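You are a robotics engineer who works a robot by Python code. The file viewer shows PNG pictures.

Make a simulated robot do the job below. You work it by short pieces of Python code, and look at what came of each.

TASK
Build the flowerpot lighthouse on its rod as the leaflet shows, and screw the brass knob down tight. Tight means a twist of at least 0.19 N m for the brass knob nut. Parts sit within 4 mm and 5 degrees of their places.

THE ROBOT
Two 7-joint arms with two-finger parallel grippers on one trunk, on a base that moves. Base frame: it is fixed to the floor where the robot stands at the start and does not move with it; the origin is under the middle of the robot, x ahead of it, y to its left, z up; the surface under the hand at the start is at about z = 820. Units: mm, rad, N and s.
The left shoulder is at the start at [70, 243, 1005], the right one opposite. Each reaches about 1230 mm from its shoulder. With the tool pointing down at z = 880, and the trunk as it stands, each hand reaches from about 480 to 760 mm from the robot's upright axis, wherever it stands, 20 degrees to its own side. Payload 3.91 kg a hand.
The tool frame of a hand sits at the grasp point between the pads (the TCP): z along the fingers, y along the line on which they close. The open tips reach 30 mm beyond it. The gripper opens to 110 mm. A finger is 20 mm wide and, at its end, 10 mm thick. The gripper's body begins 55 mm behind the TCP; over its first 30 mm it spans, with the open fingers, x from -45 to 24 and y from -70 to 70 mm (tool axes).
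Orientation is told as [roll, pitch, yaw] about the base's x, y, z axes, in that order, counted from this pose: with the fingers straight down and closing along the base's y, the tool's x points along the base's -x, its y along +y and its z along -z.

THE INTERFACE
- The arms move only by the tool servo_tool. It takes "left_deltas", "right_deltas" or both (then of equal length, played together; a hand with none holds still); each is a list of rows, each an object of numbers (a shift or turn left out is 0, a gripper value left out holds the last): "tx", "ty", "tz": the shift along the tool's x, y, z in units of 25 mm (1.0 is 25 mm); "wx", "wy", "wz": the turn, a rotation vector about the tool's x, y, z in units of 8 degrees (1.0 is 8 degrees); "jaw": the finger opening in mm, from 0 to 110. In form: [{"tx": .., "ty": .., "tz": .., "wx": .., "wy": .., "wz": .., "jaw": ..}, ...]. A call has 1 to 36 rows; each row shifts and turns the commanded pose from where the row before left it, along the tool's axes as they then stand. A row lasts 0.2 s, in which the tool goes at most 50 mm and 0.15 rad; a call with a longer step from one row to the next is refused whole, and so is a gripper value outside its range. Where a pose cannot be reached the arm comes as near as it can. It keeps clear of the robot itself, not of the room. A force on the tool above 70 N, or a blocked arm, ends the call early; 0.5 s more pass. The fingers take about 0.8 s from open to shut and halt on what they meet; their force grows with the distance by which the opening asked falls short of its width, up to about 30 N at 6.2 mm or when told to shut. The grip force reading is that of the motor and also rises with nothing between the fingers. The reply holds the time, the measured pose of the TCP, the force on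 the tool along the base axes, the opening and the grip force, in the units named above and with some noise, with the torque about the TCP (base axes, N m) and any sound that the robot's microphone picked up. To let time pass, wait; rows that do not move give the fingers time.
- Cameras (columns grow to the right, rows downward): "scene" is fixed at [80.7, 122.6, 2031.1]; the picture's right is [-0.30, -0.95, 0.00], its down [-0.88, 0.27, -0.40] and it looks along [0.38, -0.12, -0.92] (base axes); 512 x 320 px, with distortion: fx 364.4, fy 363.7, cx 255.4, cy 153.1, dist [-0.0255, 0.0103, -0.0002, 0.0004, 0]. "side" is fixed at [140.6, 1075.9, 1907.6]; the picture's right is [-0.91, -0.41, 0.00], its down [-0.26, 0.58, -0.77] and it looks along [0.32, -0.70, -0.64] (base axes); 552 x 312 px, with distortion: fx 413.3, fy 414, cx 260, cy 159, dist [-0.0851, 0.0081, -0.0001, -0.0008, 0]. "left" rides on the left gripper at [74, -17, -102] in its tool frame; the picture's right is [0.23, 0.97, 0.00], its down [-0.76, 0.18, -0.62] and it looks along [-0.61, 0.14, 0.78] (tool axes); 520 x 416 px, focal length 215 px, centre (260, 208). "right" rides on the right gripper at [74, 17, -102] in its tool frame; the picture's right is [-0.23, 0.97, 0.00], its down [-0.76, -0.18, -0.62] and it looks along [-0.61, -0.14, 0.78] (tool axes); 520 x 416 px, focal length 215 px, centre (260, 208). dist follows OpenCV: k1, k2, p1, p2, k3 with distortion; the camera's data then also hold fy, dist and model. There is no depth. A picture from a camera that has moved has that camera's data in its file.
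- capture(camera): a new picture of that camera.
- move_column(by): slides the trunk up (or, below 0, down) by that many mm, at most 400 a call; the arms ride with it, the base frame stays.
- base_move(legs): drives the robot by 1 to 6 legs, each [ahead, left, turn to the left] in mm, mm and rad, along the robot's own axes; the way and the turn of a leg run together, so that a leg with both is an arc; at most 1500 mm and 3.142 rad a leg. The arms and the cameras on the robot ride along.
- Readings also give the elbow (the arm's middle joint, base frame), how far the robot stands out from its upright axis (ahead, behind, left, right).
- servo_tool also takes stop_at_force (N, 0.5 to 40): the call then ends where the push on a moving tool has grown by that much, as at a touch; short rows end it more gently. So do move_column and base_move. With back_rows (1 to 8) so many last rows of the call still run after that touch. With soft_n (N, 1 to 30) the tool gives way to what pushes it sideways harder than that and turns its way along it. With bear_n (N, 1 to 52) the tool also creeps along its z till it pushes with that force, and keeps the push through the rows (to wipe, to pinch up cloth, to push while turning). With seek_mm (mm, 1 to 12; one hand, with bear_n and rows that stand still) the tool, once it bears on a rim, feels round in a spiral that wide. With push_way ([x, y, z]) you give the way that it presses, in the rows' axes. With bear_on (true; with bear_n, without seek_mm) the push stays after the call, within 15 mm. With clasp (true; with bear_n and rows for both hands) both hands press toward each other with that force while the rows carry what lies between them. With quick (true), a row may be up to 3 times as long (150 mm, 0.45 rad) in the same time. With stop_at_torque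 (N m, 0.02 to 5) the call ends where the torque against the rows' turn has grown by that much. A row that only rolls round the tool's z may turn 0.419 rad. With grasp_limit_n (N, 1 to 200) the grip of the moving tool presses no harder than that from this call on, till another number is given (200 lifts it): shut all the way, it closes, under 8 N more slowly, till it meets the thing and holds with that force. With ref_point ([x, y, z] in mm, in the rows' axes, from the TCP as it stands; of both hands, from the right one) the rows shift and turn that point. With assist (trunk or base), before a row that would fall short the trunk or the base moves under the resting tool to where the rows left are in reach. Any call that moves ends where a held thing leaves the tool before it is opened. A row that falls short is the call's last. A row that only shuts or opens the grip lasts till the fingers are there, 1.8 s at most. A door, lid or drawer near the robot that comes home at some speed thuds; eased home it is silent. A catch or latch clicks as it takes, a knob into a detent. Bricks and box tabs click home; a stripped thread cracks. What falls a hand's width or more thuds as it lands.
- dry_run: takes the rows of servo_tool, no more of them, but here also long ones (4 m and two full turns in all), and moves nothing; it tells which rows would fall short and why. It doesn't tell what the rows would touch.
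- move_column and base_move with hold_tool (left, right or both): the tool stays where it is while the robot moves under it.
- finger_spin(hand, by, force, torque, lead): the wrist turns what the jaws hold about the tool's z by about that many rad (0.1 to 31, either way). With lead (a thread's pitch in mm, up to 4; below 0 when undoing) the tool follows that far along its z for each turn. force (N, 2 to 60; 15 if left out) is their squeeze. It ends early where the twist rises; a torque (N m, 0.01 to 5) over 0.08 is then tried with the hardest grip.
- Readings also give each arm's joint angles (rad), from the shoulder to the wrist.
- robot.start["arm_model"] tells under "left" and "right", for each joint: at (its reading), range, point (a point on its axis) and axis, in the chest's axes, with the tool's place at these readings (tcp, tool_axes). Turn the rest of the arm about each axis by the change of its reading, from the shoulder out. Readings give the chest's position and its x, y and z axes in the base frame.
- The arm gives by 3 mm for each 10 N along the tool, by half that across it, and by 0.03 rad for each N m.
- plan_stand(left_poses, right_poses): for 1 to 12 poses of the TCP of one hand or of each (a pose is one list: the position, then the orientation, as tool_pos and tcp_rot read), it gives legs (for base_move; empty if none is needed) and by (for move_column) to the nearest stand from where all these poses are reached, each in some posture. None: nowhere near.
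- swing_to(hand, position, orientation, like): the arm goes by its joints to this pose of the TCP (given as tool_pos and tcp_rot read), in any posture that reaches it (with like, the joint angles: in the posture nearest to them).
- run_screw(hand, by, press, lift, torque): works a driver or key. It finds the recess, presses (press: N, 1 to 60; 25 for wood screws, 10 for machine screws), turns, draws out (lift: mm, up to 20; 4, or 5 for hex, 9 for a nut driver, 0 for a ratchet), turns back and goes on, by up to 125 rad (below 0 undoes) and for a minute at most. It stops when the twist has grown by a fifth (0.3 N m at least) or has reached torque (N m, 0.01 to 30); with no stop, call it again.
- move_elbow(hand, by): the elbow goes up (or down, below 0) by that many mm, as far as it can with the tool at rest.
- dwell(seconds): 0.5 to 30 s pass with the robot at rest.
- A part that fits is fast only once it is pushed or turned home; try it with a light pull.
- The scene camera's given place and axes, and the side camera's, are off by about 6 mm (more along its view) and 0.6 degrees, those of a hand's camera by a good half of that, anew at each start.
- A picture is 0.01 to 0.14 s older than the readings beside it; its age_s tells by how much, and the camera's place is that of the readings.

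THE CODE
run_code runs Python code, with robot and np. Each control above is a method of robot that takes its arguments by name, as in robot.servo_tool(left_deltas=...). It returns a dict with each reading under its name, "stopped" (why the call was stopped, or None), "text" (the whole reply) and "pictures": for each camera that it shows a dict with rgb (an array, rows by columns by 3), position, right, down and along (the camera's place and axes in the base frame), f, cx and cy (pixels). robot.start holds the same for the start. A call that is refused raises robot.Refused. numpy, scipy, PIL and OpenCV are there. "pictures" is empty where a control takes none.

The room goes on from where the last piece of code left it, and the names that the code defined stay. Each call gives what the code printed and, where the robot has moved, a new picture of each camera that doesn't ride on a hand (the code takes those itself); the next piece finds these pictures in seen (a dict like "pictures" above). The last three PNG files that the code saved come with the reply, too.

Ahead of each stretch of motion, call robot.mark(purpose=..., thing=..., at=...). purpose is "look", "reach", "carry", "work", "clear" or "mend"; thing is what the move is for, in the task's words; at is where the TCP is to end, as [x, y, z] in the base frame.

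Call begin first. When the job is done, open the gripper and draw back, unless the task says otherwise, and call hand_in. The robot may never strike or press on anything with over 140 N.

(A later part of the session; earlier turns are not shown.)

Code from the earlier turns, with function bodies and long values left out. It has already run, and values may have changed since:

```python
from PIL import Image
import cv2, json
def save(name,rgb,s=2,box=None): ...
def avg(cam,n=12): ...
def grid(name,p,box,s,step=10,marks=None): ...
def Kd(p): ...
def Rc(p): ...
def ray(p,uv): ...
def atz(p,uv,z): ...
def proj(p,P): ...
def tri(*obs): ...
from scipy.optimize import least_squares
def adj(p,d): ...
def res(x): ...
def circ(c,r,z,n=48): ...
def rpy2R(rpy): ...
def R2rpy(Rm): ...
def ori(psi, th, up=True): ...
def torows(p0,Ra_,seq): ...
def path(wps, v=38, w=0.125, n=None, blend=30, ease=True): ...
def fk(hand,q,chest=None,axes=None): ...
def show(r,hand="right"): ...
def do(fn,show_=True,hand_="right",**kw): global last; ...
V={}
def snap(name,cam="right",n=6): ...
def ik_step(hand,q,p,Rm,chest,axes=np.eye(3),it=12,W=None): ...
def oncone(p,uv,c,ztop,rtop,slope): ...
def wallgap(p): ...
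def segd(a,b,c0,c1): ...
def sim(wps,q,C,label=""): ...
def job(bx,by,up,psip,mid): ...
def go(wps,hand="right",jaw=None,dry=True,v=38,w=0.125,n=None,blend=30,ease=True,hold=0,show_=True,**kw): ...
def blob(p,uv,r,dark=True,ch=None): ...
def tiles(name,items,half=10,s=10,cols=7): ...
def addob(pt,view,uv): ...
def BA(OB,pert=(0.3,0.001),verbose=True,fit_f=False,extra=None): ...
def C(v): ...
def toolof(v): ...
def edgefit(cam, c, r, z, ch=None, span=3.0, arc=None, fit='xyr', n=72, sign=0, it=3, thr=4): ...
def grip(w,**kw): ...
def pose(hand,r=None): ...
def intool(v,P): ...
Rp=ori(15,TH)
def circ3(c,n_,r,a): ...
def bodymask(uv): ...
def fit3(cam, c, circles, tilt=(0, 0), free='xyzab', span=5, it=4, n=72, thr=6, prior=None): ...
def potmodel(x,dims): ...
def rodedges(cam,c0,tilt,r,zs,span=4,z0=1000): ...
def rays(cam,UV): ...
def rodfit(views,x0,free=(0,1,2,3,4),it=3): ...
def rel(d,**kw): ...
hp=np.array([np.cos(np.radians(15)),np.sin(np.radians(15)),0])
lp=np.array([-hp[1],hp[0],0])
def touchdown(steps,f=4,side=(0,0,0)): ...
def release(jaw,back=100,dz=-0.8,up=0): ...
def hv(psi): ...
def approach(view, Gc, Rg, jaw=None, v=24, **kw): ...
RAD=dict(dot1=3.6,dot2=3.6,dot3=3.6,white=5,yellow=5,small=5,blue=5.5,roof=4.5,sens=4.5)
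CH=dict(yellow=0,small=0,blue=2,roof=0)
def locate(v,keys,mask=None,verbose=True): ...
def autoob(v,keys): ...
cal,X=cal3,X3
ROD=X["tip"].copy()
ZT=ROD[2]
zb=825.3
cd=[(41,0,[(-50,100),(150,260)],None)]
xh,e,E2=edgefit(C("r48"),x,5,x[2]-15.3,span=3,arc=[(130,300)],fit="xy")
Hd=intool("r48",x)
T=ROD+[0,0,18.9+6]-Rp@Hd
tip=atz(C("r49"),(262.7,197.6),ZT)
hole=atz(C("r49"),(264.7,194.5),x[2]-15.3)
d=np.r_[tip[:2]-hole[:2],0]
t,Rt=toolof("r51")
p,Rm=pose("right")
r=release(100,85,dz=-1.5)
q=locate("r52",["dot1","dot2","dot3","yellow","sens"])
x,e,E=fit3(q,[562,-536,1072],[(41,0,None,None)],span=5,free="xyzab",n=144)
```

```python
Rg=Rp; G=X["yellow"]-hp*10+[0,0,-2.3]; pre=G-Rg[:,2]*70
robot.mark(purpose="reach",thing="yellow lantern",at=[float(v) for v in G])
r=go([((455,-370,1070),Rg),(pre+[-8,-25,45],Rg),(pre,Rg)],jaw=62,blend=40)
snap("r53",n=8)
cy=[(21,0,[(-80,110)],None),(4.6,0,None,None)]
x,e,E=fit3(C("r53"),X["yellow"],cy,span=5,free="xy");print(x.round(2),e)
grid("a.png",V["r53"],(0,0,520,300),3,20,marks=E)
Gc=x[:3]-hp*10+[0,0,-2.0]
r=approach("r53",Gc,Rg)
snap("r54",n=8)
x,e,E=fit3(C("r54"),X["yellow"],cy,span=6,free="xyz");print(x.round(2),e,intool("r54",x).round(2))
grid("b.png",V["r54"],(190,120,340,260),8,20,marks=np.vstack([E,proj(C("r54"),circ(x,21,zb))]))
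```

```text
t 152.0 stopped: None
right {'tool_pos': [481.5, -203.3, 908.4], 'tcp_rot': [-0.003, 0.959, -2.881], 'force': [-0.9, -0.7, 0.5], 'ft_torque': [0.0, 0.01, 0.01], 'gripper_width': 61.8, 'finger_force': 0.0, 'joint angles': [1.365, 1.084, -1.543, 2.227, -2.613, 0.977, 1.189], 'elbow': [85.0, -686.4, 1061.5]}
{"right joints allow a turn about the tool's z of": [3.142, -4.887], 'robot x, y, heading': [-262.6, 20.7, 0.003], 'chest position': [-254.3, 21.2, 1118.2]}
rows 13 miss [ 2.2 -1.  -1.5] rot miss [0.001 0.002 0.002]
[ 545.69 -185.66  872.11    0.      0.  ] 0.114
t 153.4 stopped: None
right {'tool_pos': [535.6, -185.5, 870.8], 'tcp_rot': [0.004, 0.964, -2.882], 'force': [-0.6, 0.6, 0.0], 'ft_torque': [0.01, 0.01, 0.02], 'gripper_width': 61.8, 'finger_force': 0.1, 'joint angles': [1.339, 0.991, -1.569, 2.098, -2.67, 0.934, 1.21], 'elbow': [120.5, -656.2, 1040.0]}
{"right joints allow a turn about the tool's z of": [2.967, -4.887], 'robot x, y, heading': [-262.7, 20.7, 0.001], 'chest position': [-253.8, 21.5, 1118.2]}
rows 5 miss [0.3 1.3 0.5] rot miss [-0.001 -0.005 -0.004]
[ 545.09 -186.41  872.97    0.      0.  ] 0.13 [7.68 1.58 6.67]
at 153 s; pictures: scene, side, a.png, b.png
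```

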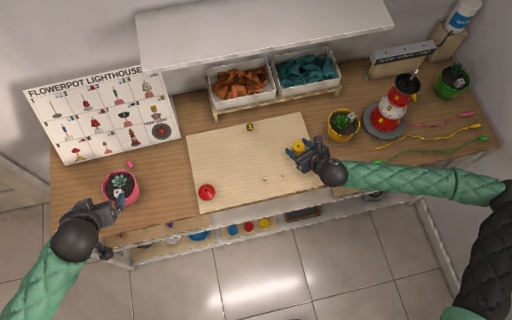

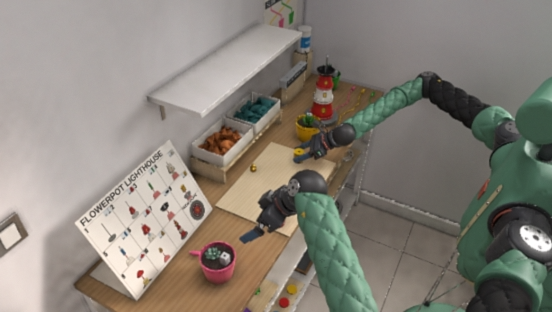

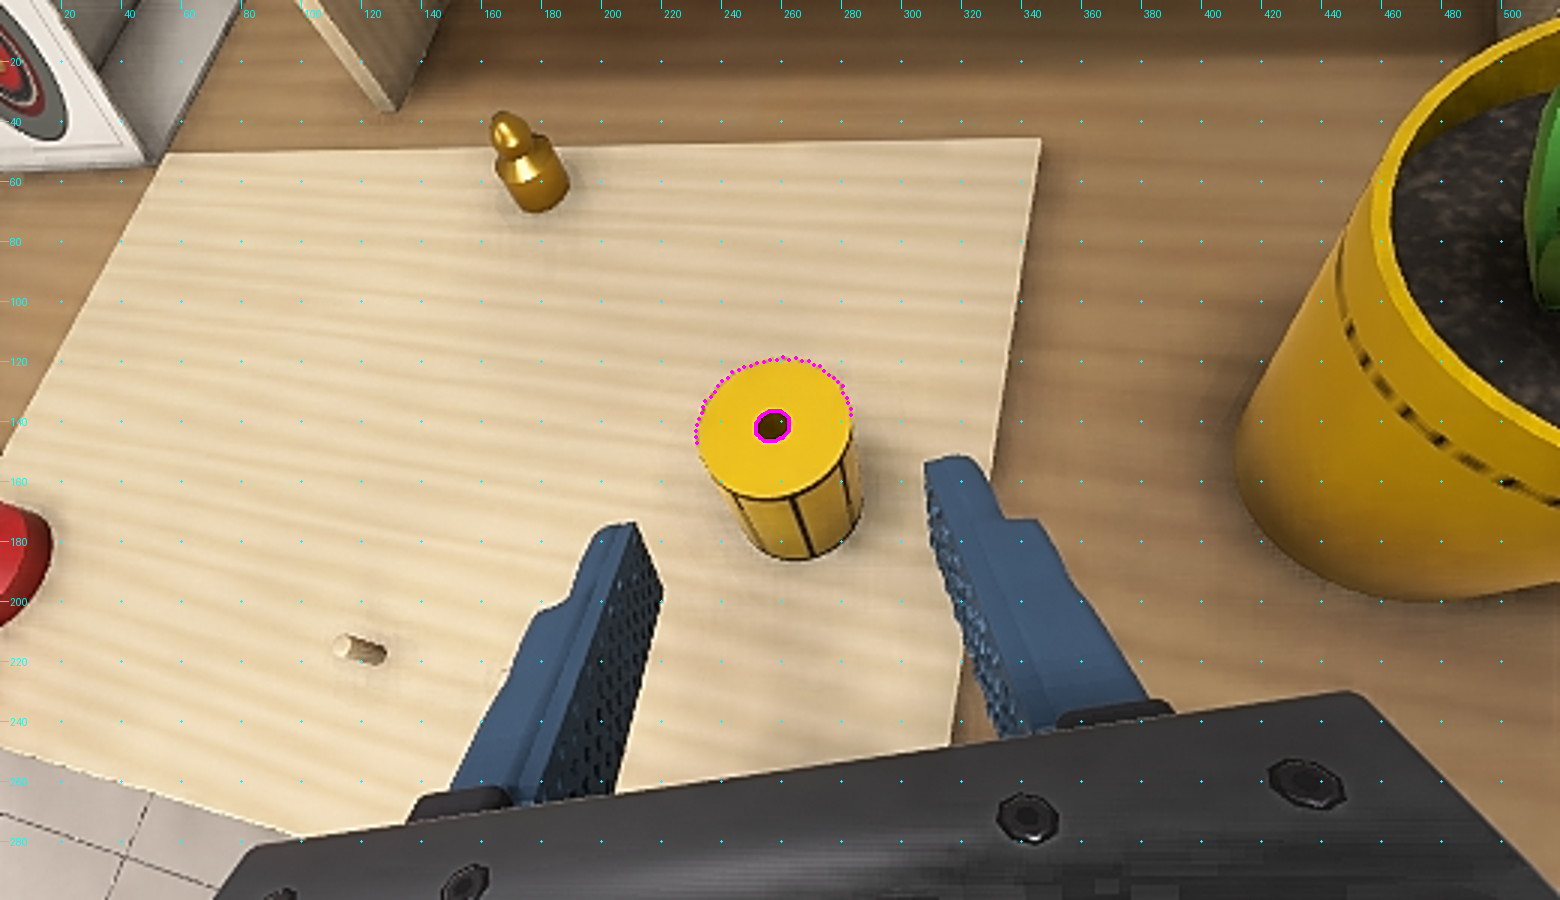

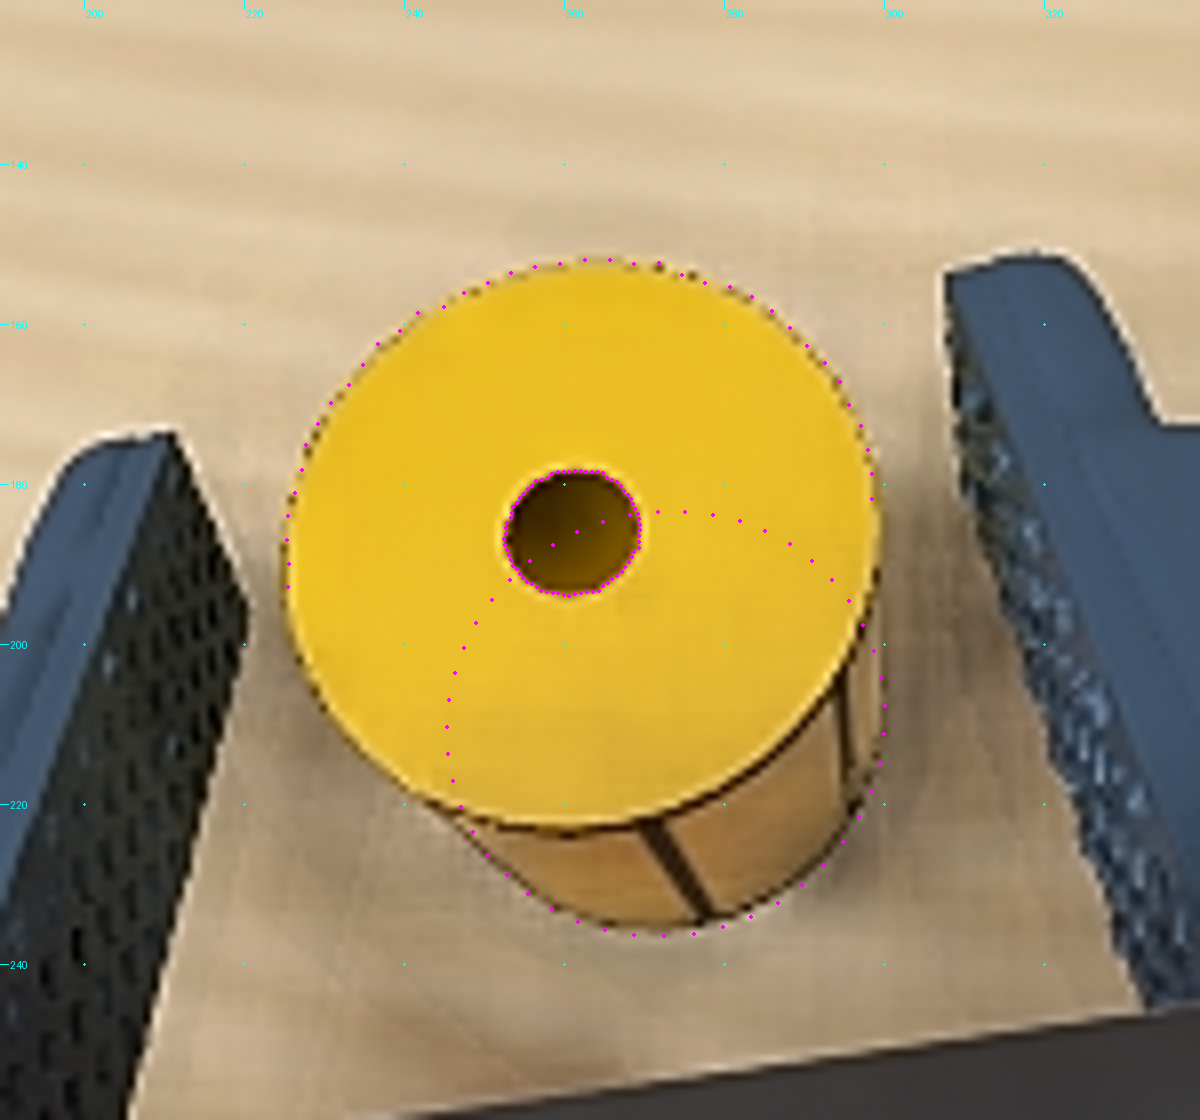

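```python
r=grip(0,grasp_limit_n=15)
snap("r55",n=6)
x,e,E=fit3(C("r55"),x[:3]+lp*1.6,cy,span=5,free="xyz");print(x.round(2),e,intool("r55",x).round(2))
assert 38<r["right_gripper_width"]<45
Hg=intool("r55",x); Lg=46.8
T=ROD+[0,0,Lg+8]-Rp@Hg; St=T+lp*60-hp*5
robot.mark(purpose="carry",thing="yellow lantern",at=[float(T[0]),float(T[1]),1100])
p,Rm=pose("right")
r=go([(p+[-10,0,140],Rm),(St+lp*60+[0,0,3],Rp),(St,Rp)],blend=45)
snap("r56",n=10)
t,Rt=toolof("r56")
x,e,E=fit3(C("r56"),t+Rt@Hg,cy,span=4,free="xyz");print(x.round(2),e,intool("r56",x).round(2))
grid("b.png",V["r56"],(210,135,370,260),8,10,marks=np.vstack([E,proj(C("r56"),circ(x,21,x[2]-Lg)),proj(C("r56"),circ(ROD,3,ZT,16))]))
```

```text
t 155.1 stopped: None
right {'tool_pos': [535.4, -186.9, 870.9], 'tcp_rot': [-0.003, 0.963, -2.887], 'force': [0.0, 0.2, 0.3], 'mean force': [-0.02, 0.12, 0.01], 'ft_torque': [0.0, 0.01, -0.01], 'gripper_width': 40.4, 'finger_force': 14.5, 'joint angles': [1.337, 0.993, -1.567, 2.096, -2.665, 0.93, 1.208], 'elbow': [124.8, -659.1, 1045.1]}
{"right joints allow a turn about the tool's z of": [2.967, -4.887], 'robot x, y, heading': [-262.7, 20.7, 0.001], 'chest position': [-254.0, 21.5, 1118.2]}
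[ 545.29 -184.76  873.08    0.      0.  ] 0.116 [ 7.35 -0.01  6.68]
t 159.2 stopped: None
right {'tool_pos': [530.8, -480.8, 1197.0], 'tcp_rot': [0.007, 0.965, -2.876], 'force': [-0.3, -0.1, -0.7], 'ft_torque': [-0.02, -0.02, 0.01], 'gripper_width': 40.4, 'finger_force': 14.6, 'joint angles': [1.747, 1.358, -1.396, 1.899, -1.731, 0.963, 0.356], 'elbow': [-49.1, -745.0, 1151.4]}
{"right joints allow a turn about the tool's z of": [2.618, -3.316], 'robot x, y, heading': [-262.7, 20.7, 0.001], 'chest position': [-254.4, 18.7, 1116.5]}
rows 15 miss [-1.   1.1 -0.3] rot miss [-0.004 -0.005 -0.002]
[ 541.43 -478.   1197.92    0.      0.  ] 0.101 [ 7.11 -0.07  7.04]
at 159 s; pictures: scene, side, b.png
```

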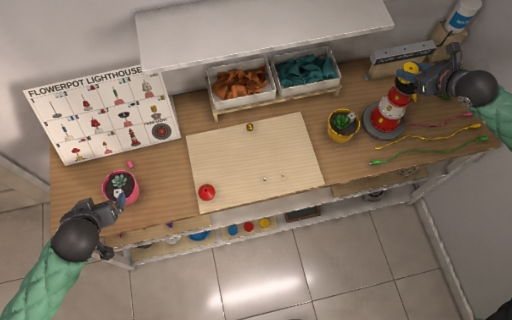

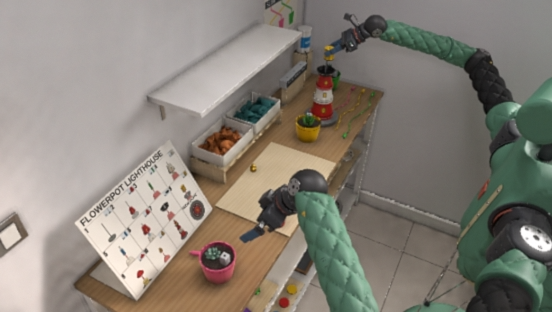

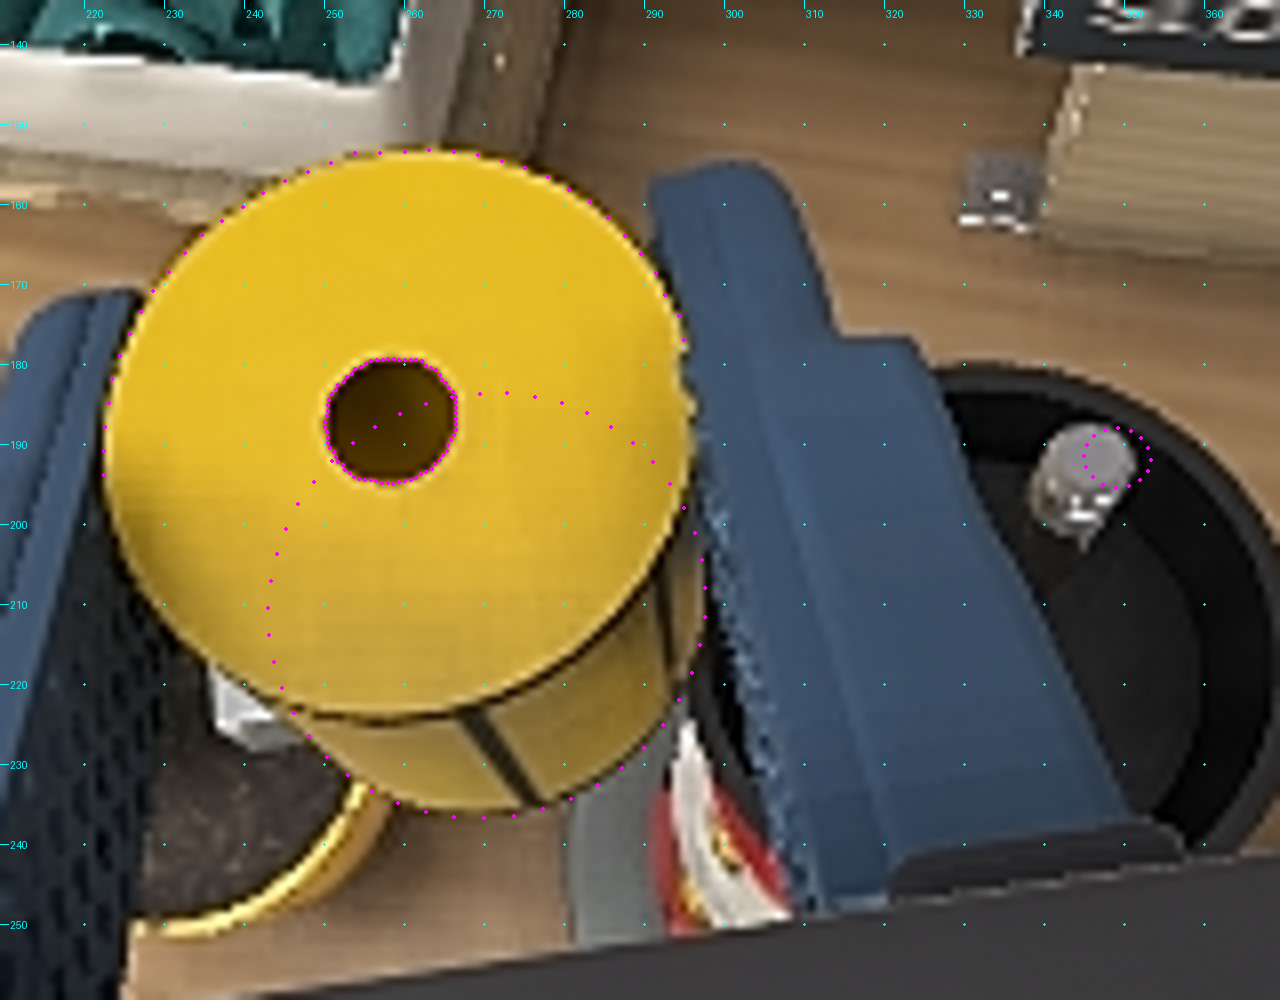

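```python
LM=["dot1","dot2","dot3","roof"]
xt,e,E=edgefit(C("r56"),atz(C("r56"),(346.4,191.6),ZT),3,ZT,span=1.5,fit="xy");print(xt.round(2),e,proj(C("r56"),xt[:3]))
xbot,e,E2=edgefit(C("r56"),x,21,x[2]-Lg,span=2,arc=[(140,260)],fit="xy",n=144);print(xbot.round(2),e)
# the pegs' tops and the board's corners add landmarks on the left
def corner(p,uv):
    g=np.clip(p["rgb"][:,:,2],0,255).astype(np.float32); c=np.array([[uv]],np.float32)
    return cv2.cornerSubPix(g,c,(3,3),(-1,-1),(3,40,0.01))[0,0].astype(float)
def locate2(v,keys,corners=("cFR","cFL"),extra={},verbose=True):
    cam=C(v);ob={}
    for k in keys:
        uv=proj(cam,X[k])[0]
        if not(4<uv[0]<515 and 4<uv[1] and bodymask(uv[None]+[0,4])[0]): continue
        rr=np.linalg.norm(proj(cam,circ(X[k],RAD[k],X[k][2],12))-uv,axis=1).max()
        b=np.array(blob(cam,uv,rr,1,CH.get(k)))
        if np.linalg.norm(b-uv)<2.5: ob[k]=b
    for k in corners:
        uv=proj(cam,X[k])[0]
        if not(6<uv[0]<513 and 6<uv[1] and bodymask(uv[None]+[0,4])[0]): continue
        b=corner(cam,uv)
        if np.linalg.norm(b-uv)<2.2: ob[k]=b
    ob.update(extra)
    sp=np.array([.7]*3+[.0015]*3);P=np.array([X[k] for k in ob]);U=np.array(list(ob.values()));w=np.array([0.35 if k[0]=="c" else 0.12 for k in ob])[:,None]
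    so=least_squares(lambda d:np.r_[d,((proj(adj(cam,d*sp),P)-U)/w).ravel()],np.zeros(6),loss="soft_l1")
    q=adj(cam,so.x*sp)
    if verbose: print(v,"located by",list(ob),"shift",(q["position"]-cam["position"]).round(2),"res",np.abs(proj(q,P)-U).max(1).round(2))
    return q
q=locate2("r56",LM); tipW=atz(q,proj(C("r56"),xt[:3])[0],ZT); print("tip in map",tipW)
d=np.r_[xt[:2]-(x[:2]+xbot[:2])/2,ZT+4.5-(x[2]-Lg)];print(d)
r=rel(d,v=18)
snap("r57",n=10)
q=locate2("r57",LM)
xs,e,E=fit3(q,toolof("r57")[0]+toolof("r57")[1]@intool("r56",x),cy,span=3,free="xyz");print(xs.round(2),e)
dd=tipW[:2]-xs[:2]-(xbot[:2]-x[:2])/2; print("off",dd, "vs map",ROD[:2]-xs[:2]-(xbot[:2]-x[:2])/2)
grid("b.png",V["r57"],(210,135,370,260),8,10,marks=np.vstack([E,proj(q,circ((562.7,-535.2),41,1070.7,72))]))
```

```text
[ 561.87 -534.38 1144.17    3.  ] 0.3078938719166515 [[346.99761713 191.98878985]]
[ 542.05 -477.48 1151.12   21.  ] 0.15094377177047869
r56 located by ['dot1', 'dot2', 'dot3', 'roof', 'cFR', 'cFL'] shift [-0.04 -1.33  0.98] res [0.07 0.   0.04 0.04 0.07 0.29]
tip in map [ 562.15712436 -535.95879652 1144.16706113]
[ 20.13025199 -56.64332231  -2.45684504]
t 160.5 stopped: None
right {'tool_pos': [551.1, -537.8, 1194.8], 'tcp_rot': [0.007, 0.965, -2.876], 'force': [1.1, 0.5, 0.4], 'ft_torque': [-0.04, -0.04, -0.01], 'gripper_width': 40.4, 'finger_force': 14.8, 'joint angles': [1.719, 1.367, -1.375, 1.789, -1.653, 0.941, 0.209], 'elbow': [-49.4, -745.6, 1149.8]}
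{"right joints allow a turn about the tool's z of": [2.793, -3.142], 'robot x, y, heading': [-262.7, 20.7, 0.003], 'chest position': [-254.3, 18.4, 1116.5]}
rows 5 miss [ 0.2 -0.8  0.4] rot miss [ 0.    -0.001  0.001]
r57 located by ['dot1', 'dot2', 'dot3', 'roof', 'cFR', 'cFL'] shift [-0.17 -0.27  0.49] res [0.03 0.02 0.02 0.04 0.44 0.58]
[ 561.69 -536.17 1196.59    0.      0.  ] 0.117
off [ 0.16004639 -0.04798875] vs map [ 0.18400938 -0.00272374]
at 161 s; pictures: scene, side, b.png
```

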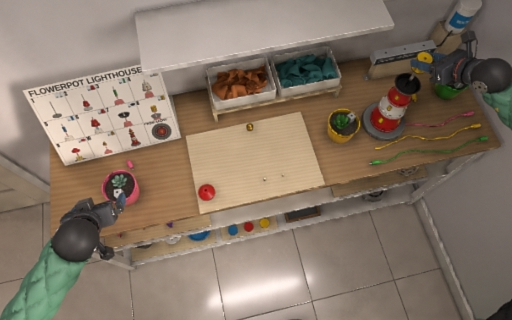

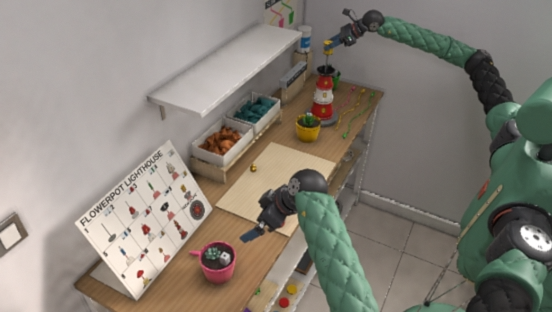

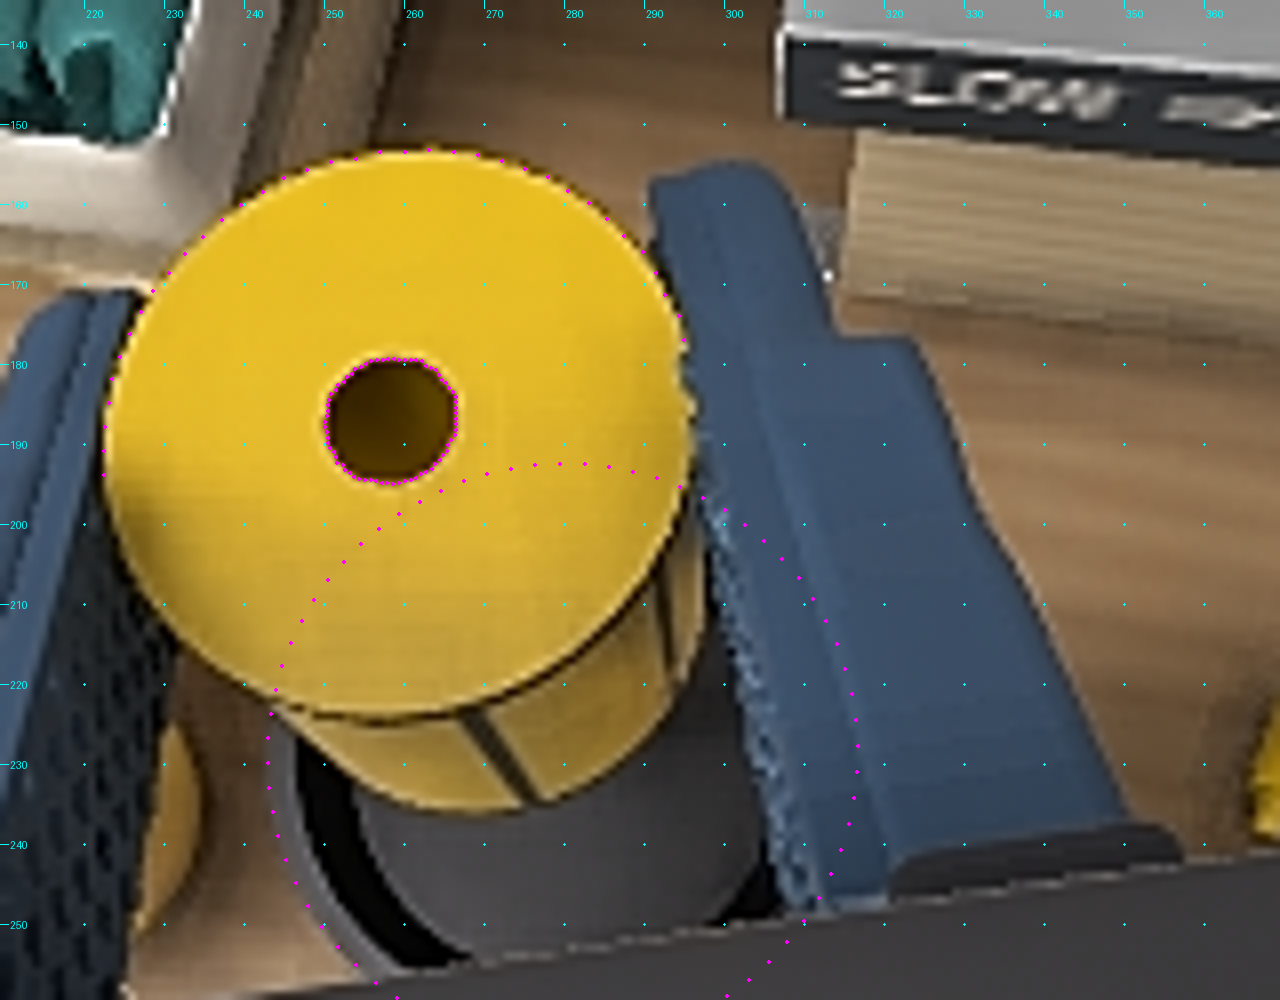

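```python
r=touchdown([2,2,1.5,1.5,2,3,4,5],3,side=(0.1,0,0))
assert r["stopped"] is None
r=rel([0,0,-66],v=15,soft_n=2)
r=touchdown([2.5,2,1.2,1.2,1.2,1.2,1.2,1.2],3.5)
snap("r58",n=8)
t,Rt=toolof("r58")
x,e,E=fit3(C("r58"),t+Rt@Hg,[cy[0]],span=4,free="xyz");print(x.round(2),e,intool("r58",x).round(2))
grid("b.png",V["r58"],(170,100,360,260),6,10,marks=np.vstack([E,proj(C("r58"),circ(x,21,x[2]-Lg))]))
```

```text
t 162.6 stopped: None
right {'tool_pos': [550.7, -537.8, 1172.3], 'tcp_rot': [0.007, 0.965, -2.876], 'force': [-0.7, -0.1, -0.7], 'ft_torque': [0.03, -0.04, 0.0], 'gripper_width': 40.4, 'finger_force': 14.5, 'joint angles': [1.691, 1.377, -1.382, 1.805, -1.669, 0.908, 0.218], 'elbow': [-57.3, -749.0, 1141.0]}
{"right joints allow a turn about the tool's z of": [2.793, -3.142], 'robot x, y, heading': [-262.7, 20.7, 0.003], 'chest position': [-254.4, 18.4, 1116.5]}
t 164.2 stopped: None
right {'tool_pos': [548.9, -537.4, 1107.6], 'tcp_rot': [0.007, 0.965, -2.876], 'force': [-0.9, 0.2, 0.0], 'ft_torque': [0.01, 0.0, 0.01], 'gripper_width': 40.4, 'finger_force': 14.6, 'joint angles': [1.6, 1.403, -1.407, 1.836, -1.723, 0.805, 0.239], 'elbow': [-69.6, -751.3, 1126.2]}
{"right joints allow a turn about the tool's z of": [2.793, -3.142], 'robot x, y, heading': [-262.7, 20.7, 0.001], 'chest position': [-254.4, 18.4, 1116.5]}
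rows 6 miss [-0.4  0.8  0.9] rot miss [ 0.001 -0.001  0.   ]
t 165.8 stopped: stopped in row 6 (right hand): the force on the tool changed by as much as was asked; the commanded pose now lies on the row's line, as far along as the tool got
right {'tool_pos': [552.1, -537.0, 1104.8], 'tcp_rot': [0.006, 0.963, -2.878], 'force': [1.2, 0.6, 0.8], 'ft_torque': [0.04, -0.01, 0.0], 'gripper_width': 40.4, 'finger_force': 14.8, 'joint angles': [1.593, 1.405, -1.405, 1.836, -1.724, 0.798, 0.239], 'elbow': [-71.7, -747.3, 1126.8]}
{"right joints allow a turn about the tool's z of": [2.793, -3.142], 'robot x, y, heading': [-262.7, 20.7, 0.001], 'chest position': [-254.5, 18.5, 1116.5], 'stopped in row 6 (right hand)': "the force on the tool changed by as much as was asked; the commanded pose now lies on the row's line, as far along as the tool got"}
[ 561.12 -536.29 1104.48    0.      0.  ] 0.124 [ 6.99 -0.1   7.3 ]
at 166 s; pictures: scene, side, b.png
```

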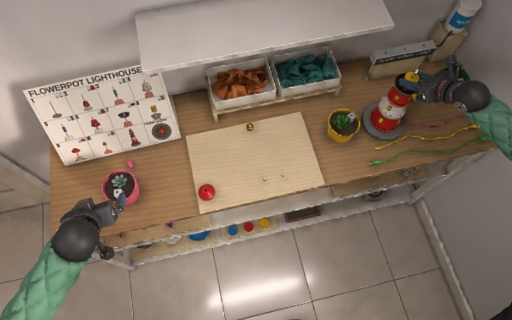

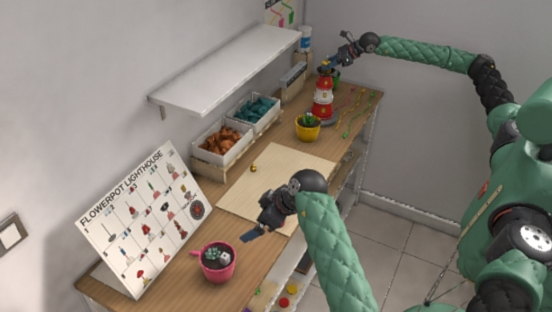

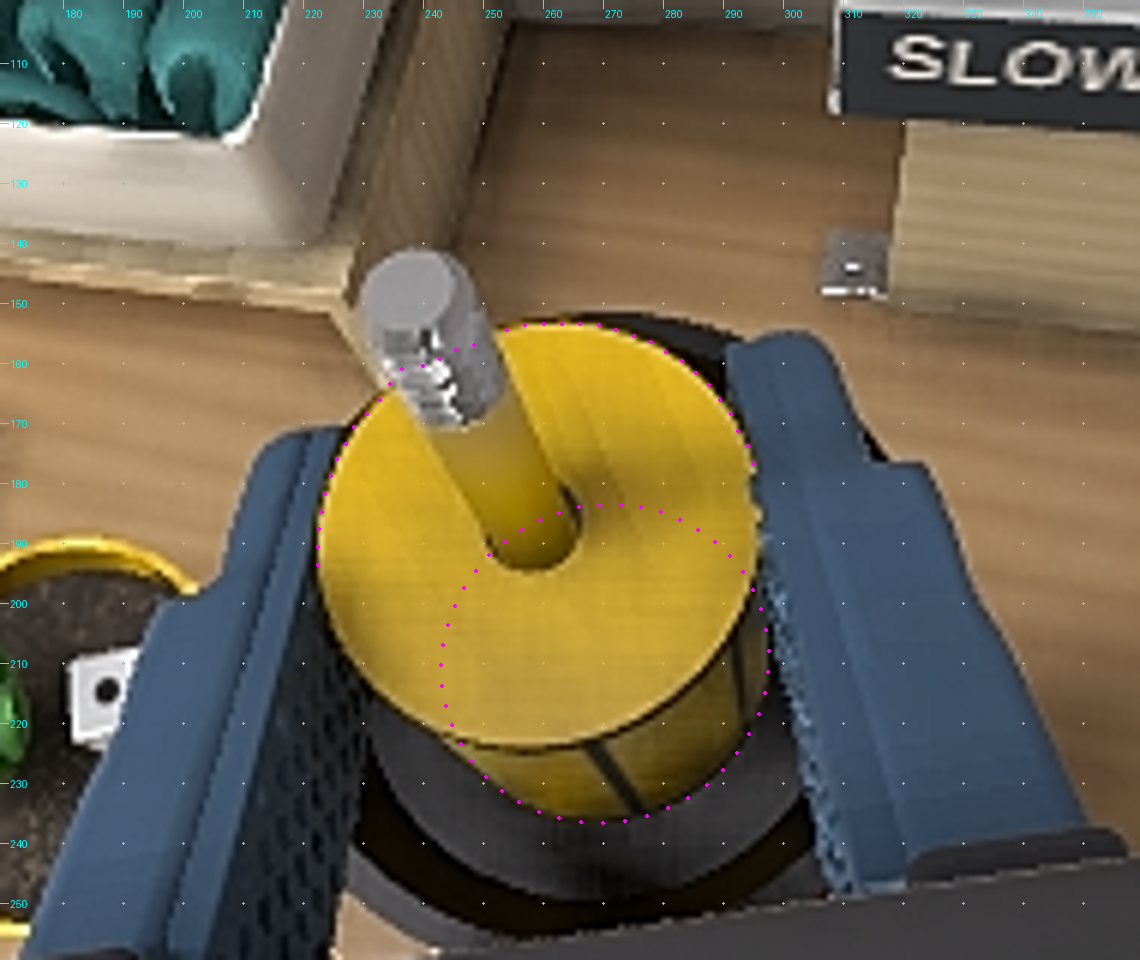

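```python
p,Rm=pose("right")
robot.mark(purpose="clear",thing="yellow lantern",at=[float(v) for v in (p-Rm[:,2]*80)])
r=release(60,80,dz=-1.5)
snap("r59",n=8)
q=locate2("r59",["dot1","dot2","dot3","sens","roof"])
x,e,E=fit3(q,[562,-536,1102.3],[(21,0,[(-80,0),(40,110)],None)],span=4,free="xy",n=144);print(x.round(2),e)
x,e,E2=fit3(q,[562,-536,1102.3],[(21,0,None,None)],span=3,free="xyz",n=144);print(x.round(2),e)
grid("a.png",V["r59"],(0,0,520,300),3,20,marks=np.vstack([E,proj(q,circ(ROD,3,ZT,12))]))
print("shelf top corner",tri((C("r9"),(186,50.5)),(C("r26"),(183,34.5)),(C("r42"),(169,15.5))))
print("shelf low corner",tri((C("r9"),(197,71.5)),(C("r26"),(193.5,57)),(C("r42"),(181.5,42))))
kn=np.array([687.3,-51.0])
def knobmodel(c,z0): return np.vstack([circ(c,r_,z0+h,24) for r_,h in[(12,0),(12,15),(5,20),(7,27)]]+[[[c[0],c[1],z0+35]]])
ims=[]
for v in ["r6","r7","r23","r24","r53","r15"]:
    uv=proj(C(v),np.r_[kn,zb+17])[0].astype(int); grid("t.png",V[v],(uv[0]-30,uv[1]-30,uv[0]+30,uv[1]+30),8,10,marks=proj(C(v),knobmodel(kn,zb))); ims.append(np.array(Image.open("t.png")))
Image.fromarray(np.vstack([np.hstack(ims[:3]),np.hstack(ims[3:])])).save("b.png")
import os; os.remove("t.png")
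```

```text
t 167.6 stopped: None
right {'tool_pos': [488.2, -554.1, 1146.2], 'tcp_rot': [0.004, 0.963, -2.878], 'force': [-0.3, 0.1, -0.1], 'ft_torque': [0.0, 0.03, 0.0], 'gripper_width': 60.4, 'finger_force': 0.0, 'joint angles': [1.62, 1.508, -1.344, 1.925, -1.655, 0.874, 0.211], 'elbow': [-126.5, -759.3, 1128.8]}
{"right joints allow a turn about the tool's z of": [2.793, -3.142], 'robot x, y, heading': [-262.6, 20.7, 0.003], 'chest position': [-256.2, 18.8, 1116.9]}
r59 located by ['dot1', 'dot2', 'dot3', 'roof', 'cFR', 'cFL'] shift [ 0.05 -0.47  0.2 ] res [0.05 0.05 0.05 0.03 0.51 0.31]
[ 563.28 -535.56 1102.3     0.      0.  ] 0.146
[ 561.37 -536.27 1104.51    0.      0.  ] 0.104
shelf top corner (array([ 660.40121235, -470.93178577, 1247.80641503]), [array([0.5, 0.6]), array([-0.7, -1. ]), array([0.3, 0.5])])
shelf low corner (array([ 660.79758316, -470.00512841, 1230.76230556]), [array([-0.2,  0.6]), array([-0.5, -0.8]), array([0.7, 0.2])])
at 168 s; pictures: scene, side, a.png, b.png
```

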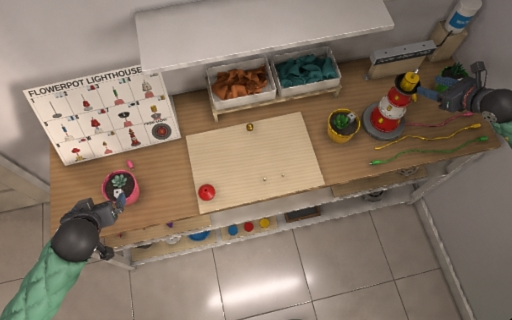

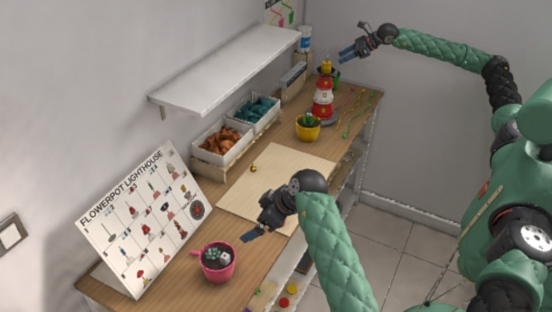

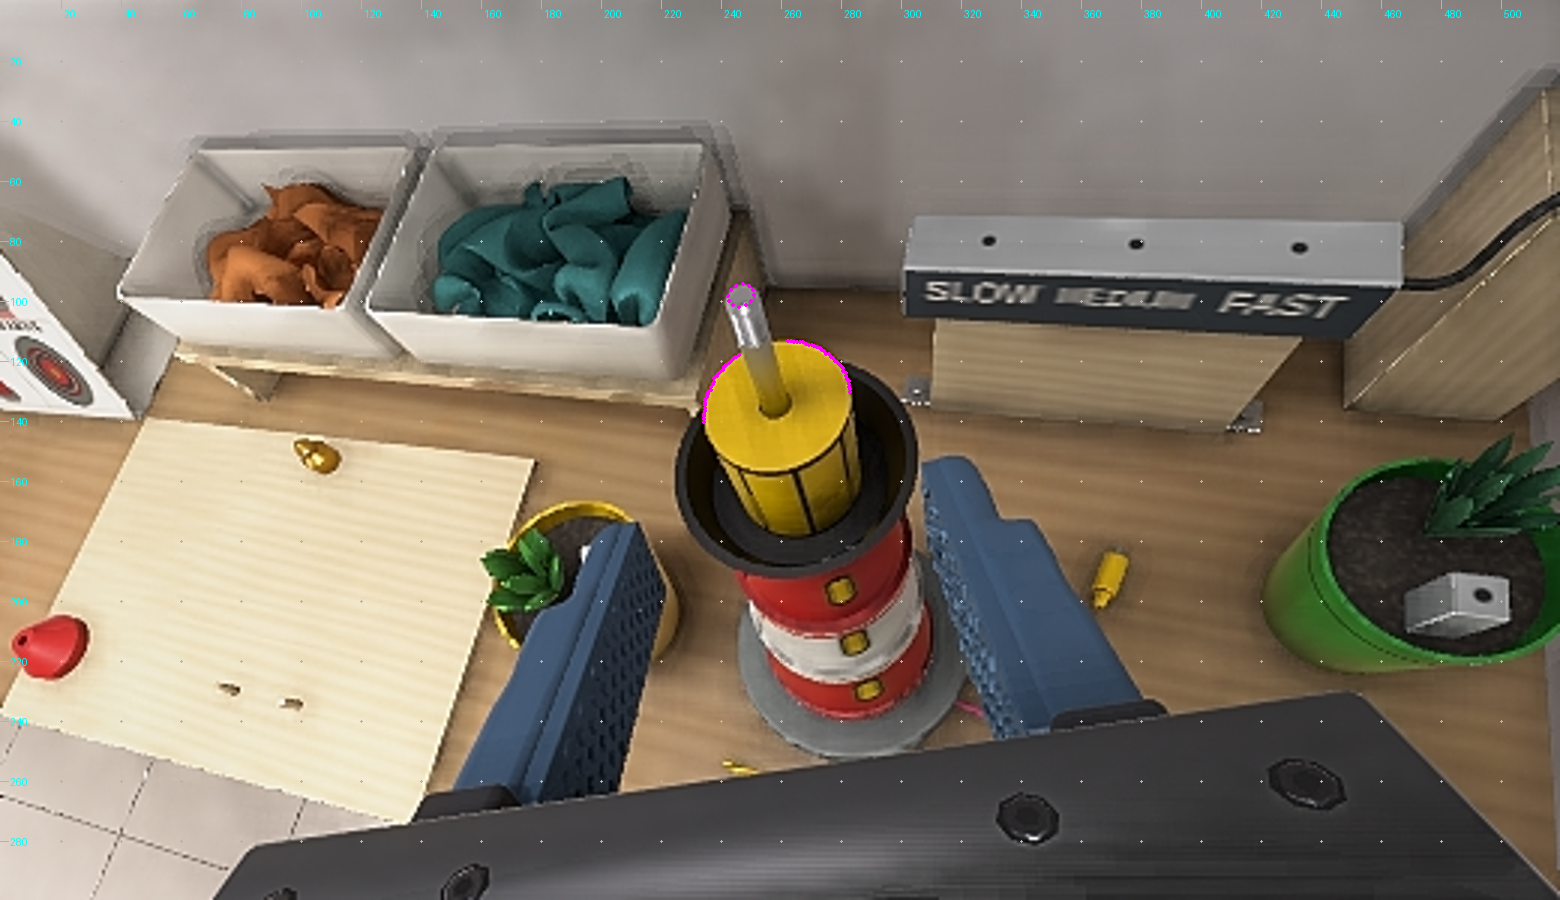

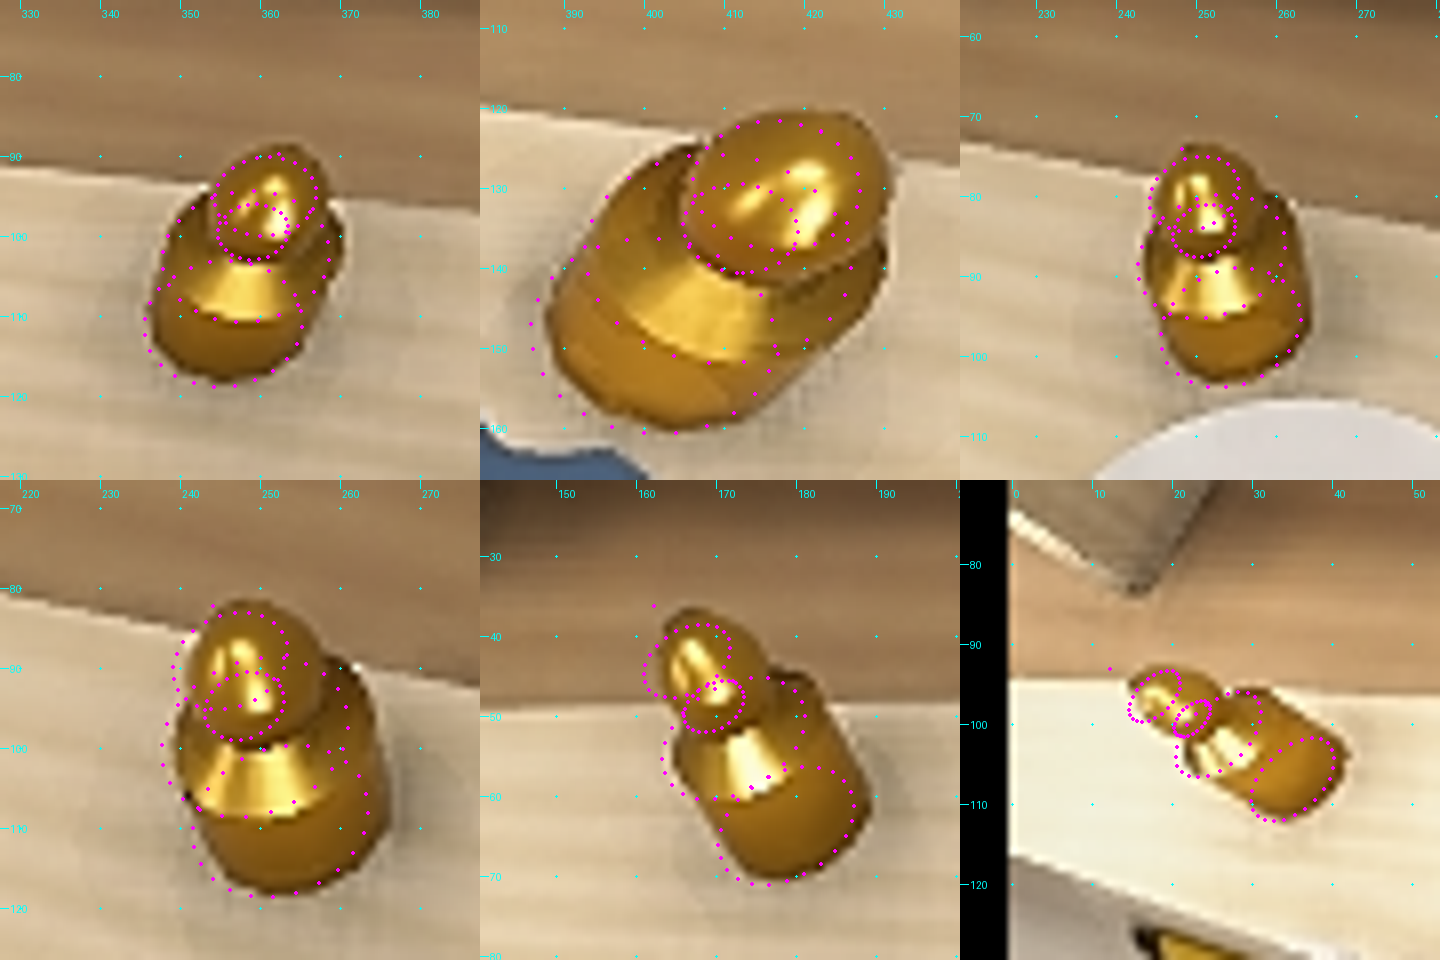

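```python
Rd=ori(-60,0); G=np.r_[X["roof"][:2],zb+30+1.5]; pre=G+[0,0,40]
robot.mark(purpose="reach",thing="red roof",at=[float(v) for v in G])
r=go([((470,-330,1110),ori(0,42)),((490,120,965),ori(-52,6)),(pre,Rd)],jaw=80,blend=40)
snap("r60",n=8)
x,e,E=fit3(C("r60"),X["roof"],[(10.5,0,None,None),(4.6,0,None,None)],span=5,free="xy");print(x.round(2),e)
grid("a.png",V["r60"],(0,0,520,300),3,20)
uv=proj(C("r60"),x[:3])[0].astype(int)
grid("b.png",V["r60"],(uv[0]-55,uv[1]-65,uv[0]+55,uv[1]+45),10,10,marks=np.vstack([E,proj(C("r60"),np.vstack([circ(x,29,zb),circ(x,29,zb+8)]))]))
```

```text
t 172.6 stopped: None
right {'tool_pos': [493.9, 166.8, 896.2], 'tcp_rot': [0.003, 0.001, 2.1], 'force': [-0.8, -0.6, 0.6], 'ft_torque': [-0.03, 0.02, -0.02], 'gripper_width': 80.3, 'finger_force': 0.1, 'joint angles': [1.471, 0.239, -1.489, 1.599, -1.676, 1.627, 2.391], 'elbow': [341.6, -316.9, 1066.9]}
{"right joints allow a turn about the tool's z of": [0.524, -5.236], 'robot x, y, heading': [-262.7, 20.7, 0.003], 'chest position': [-252.8, 25.8, 1116.8]}
rows 23 miss [-2.7  1.3 -0.6] rot miss [-0.001  0.002  0.005]
[493.8  162.7  853.46   0.     0.  ] 0.246
at 173 s; pictures: scene, side, a.png, b.png
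```

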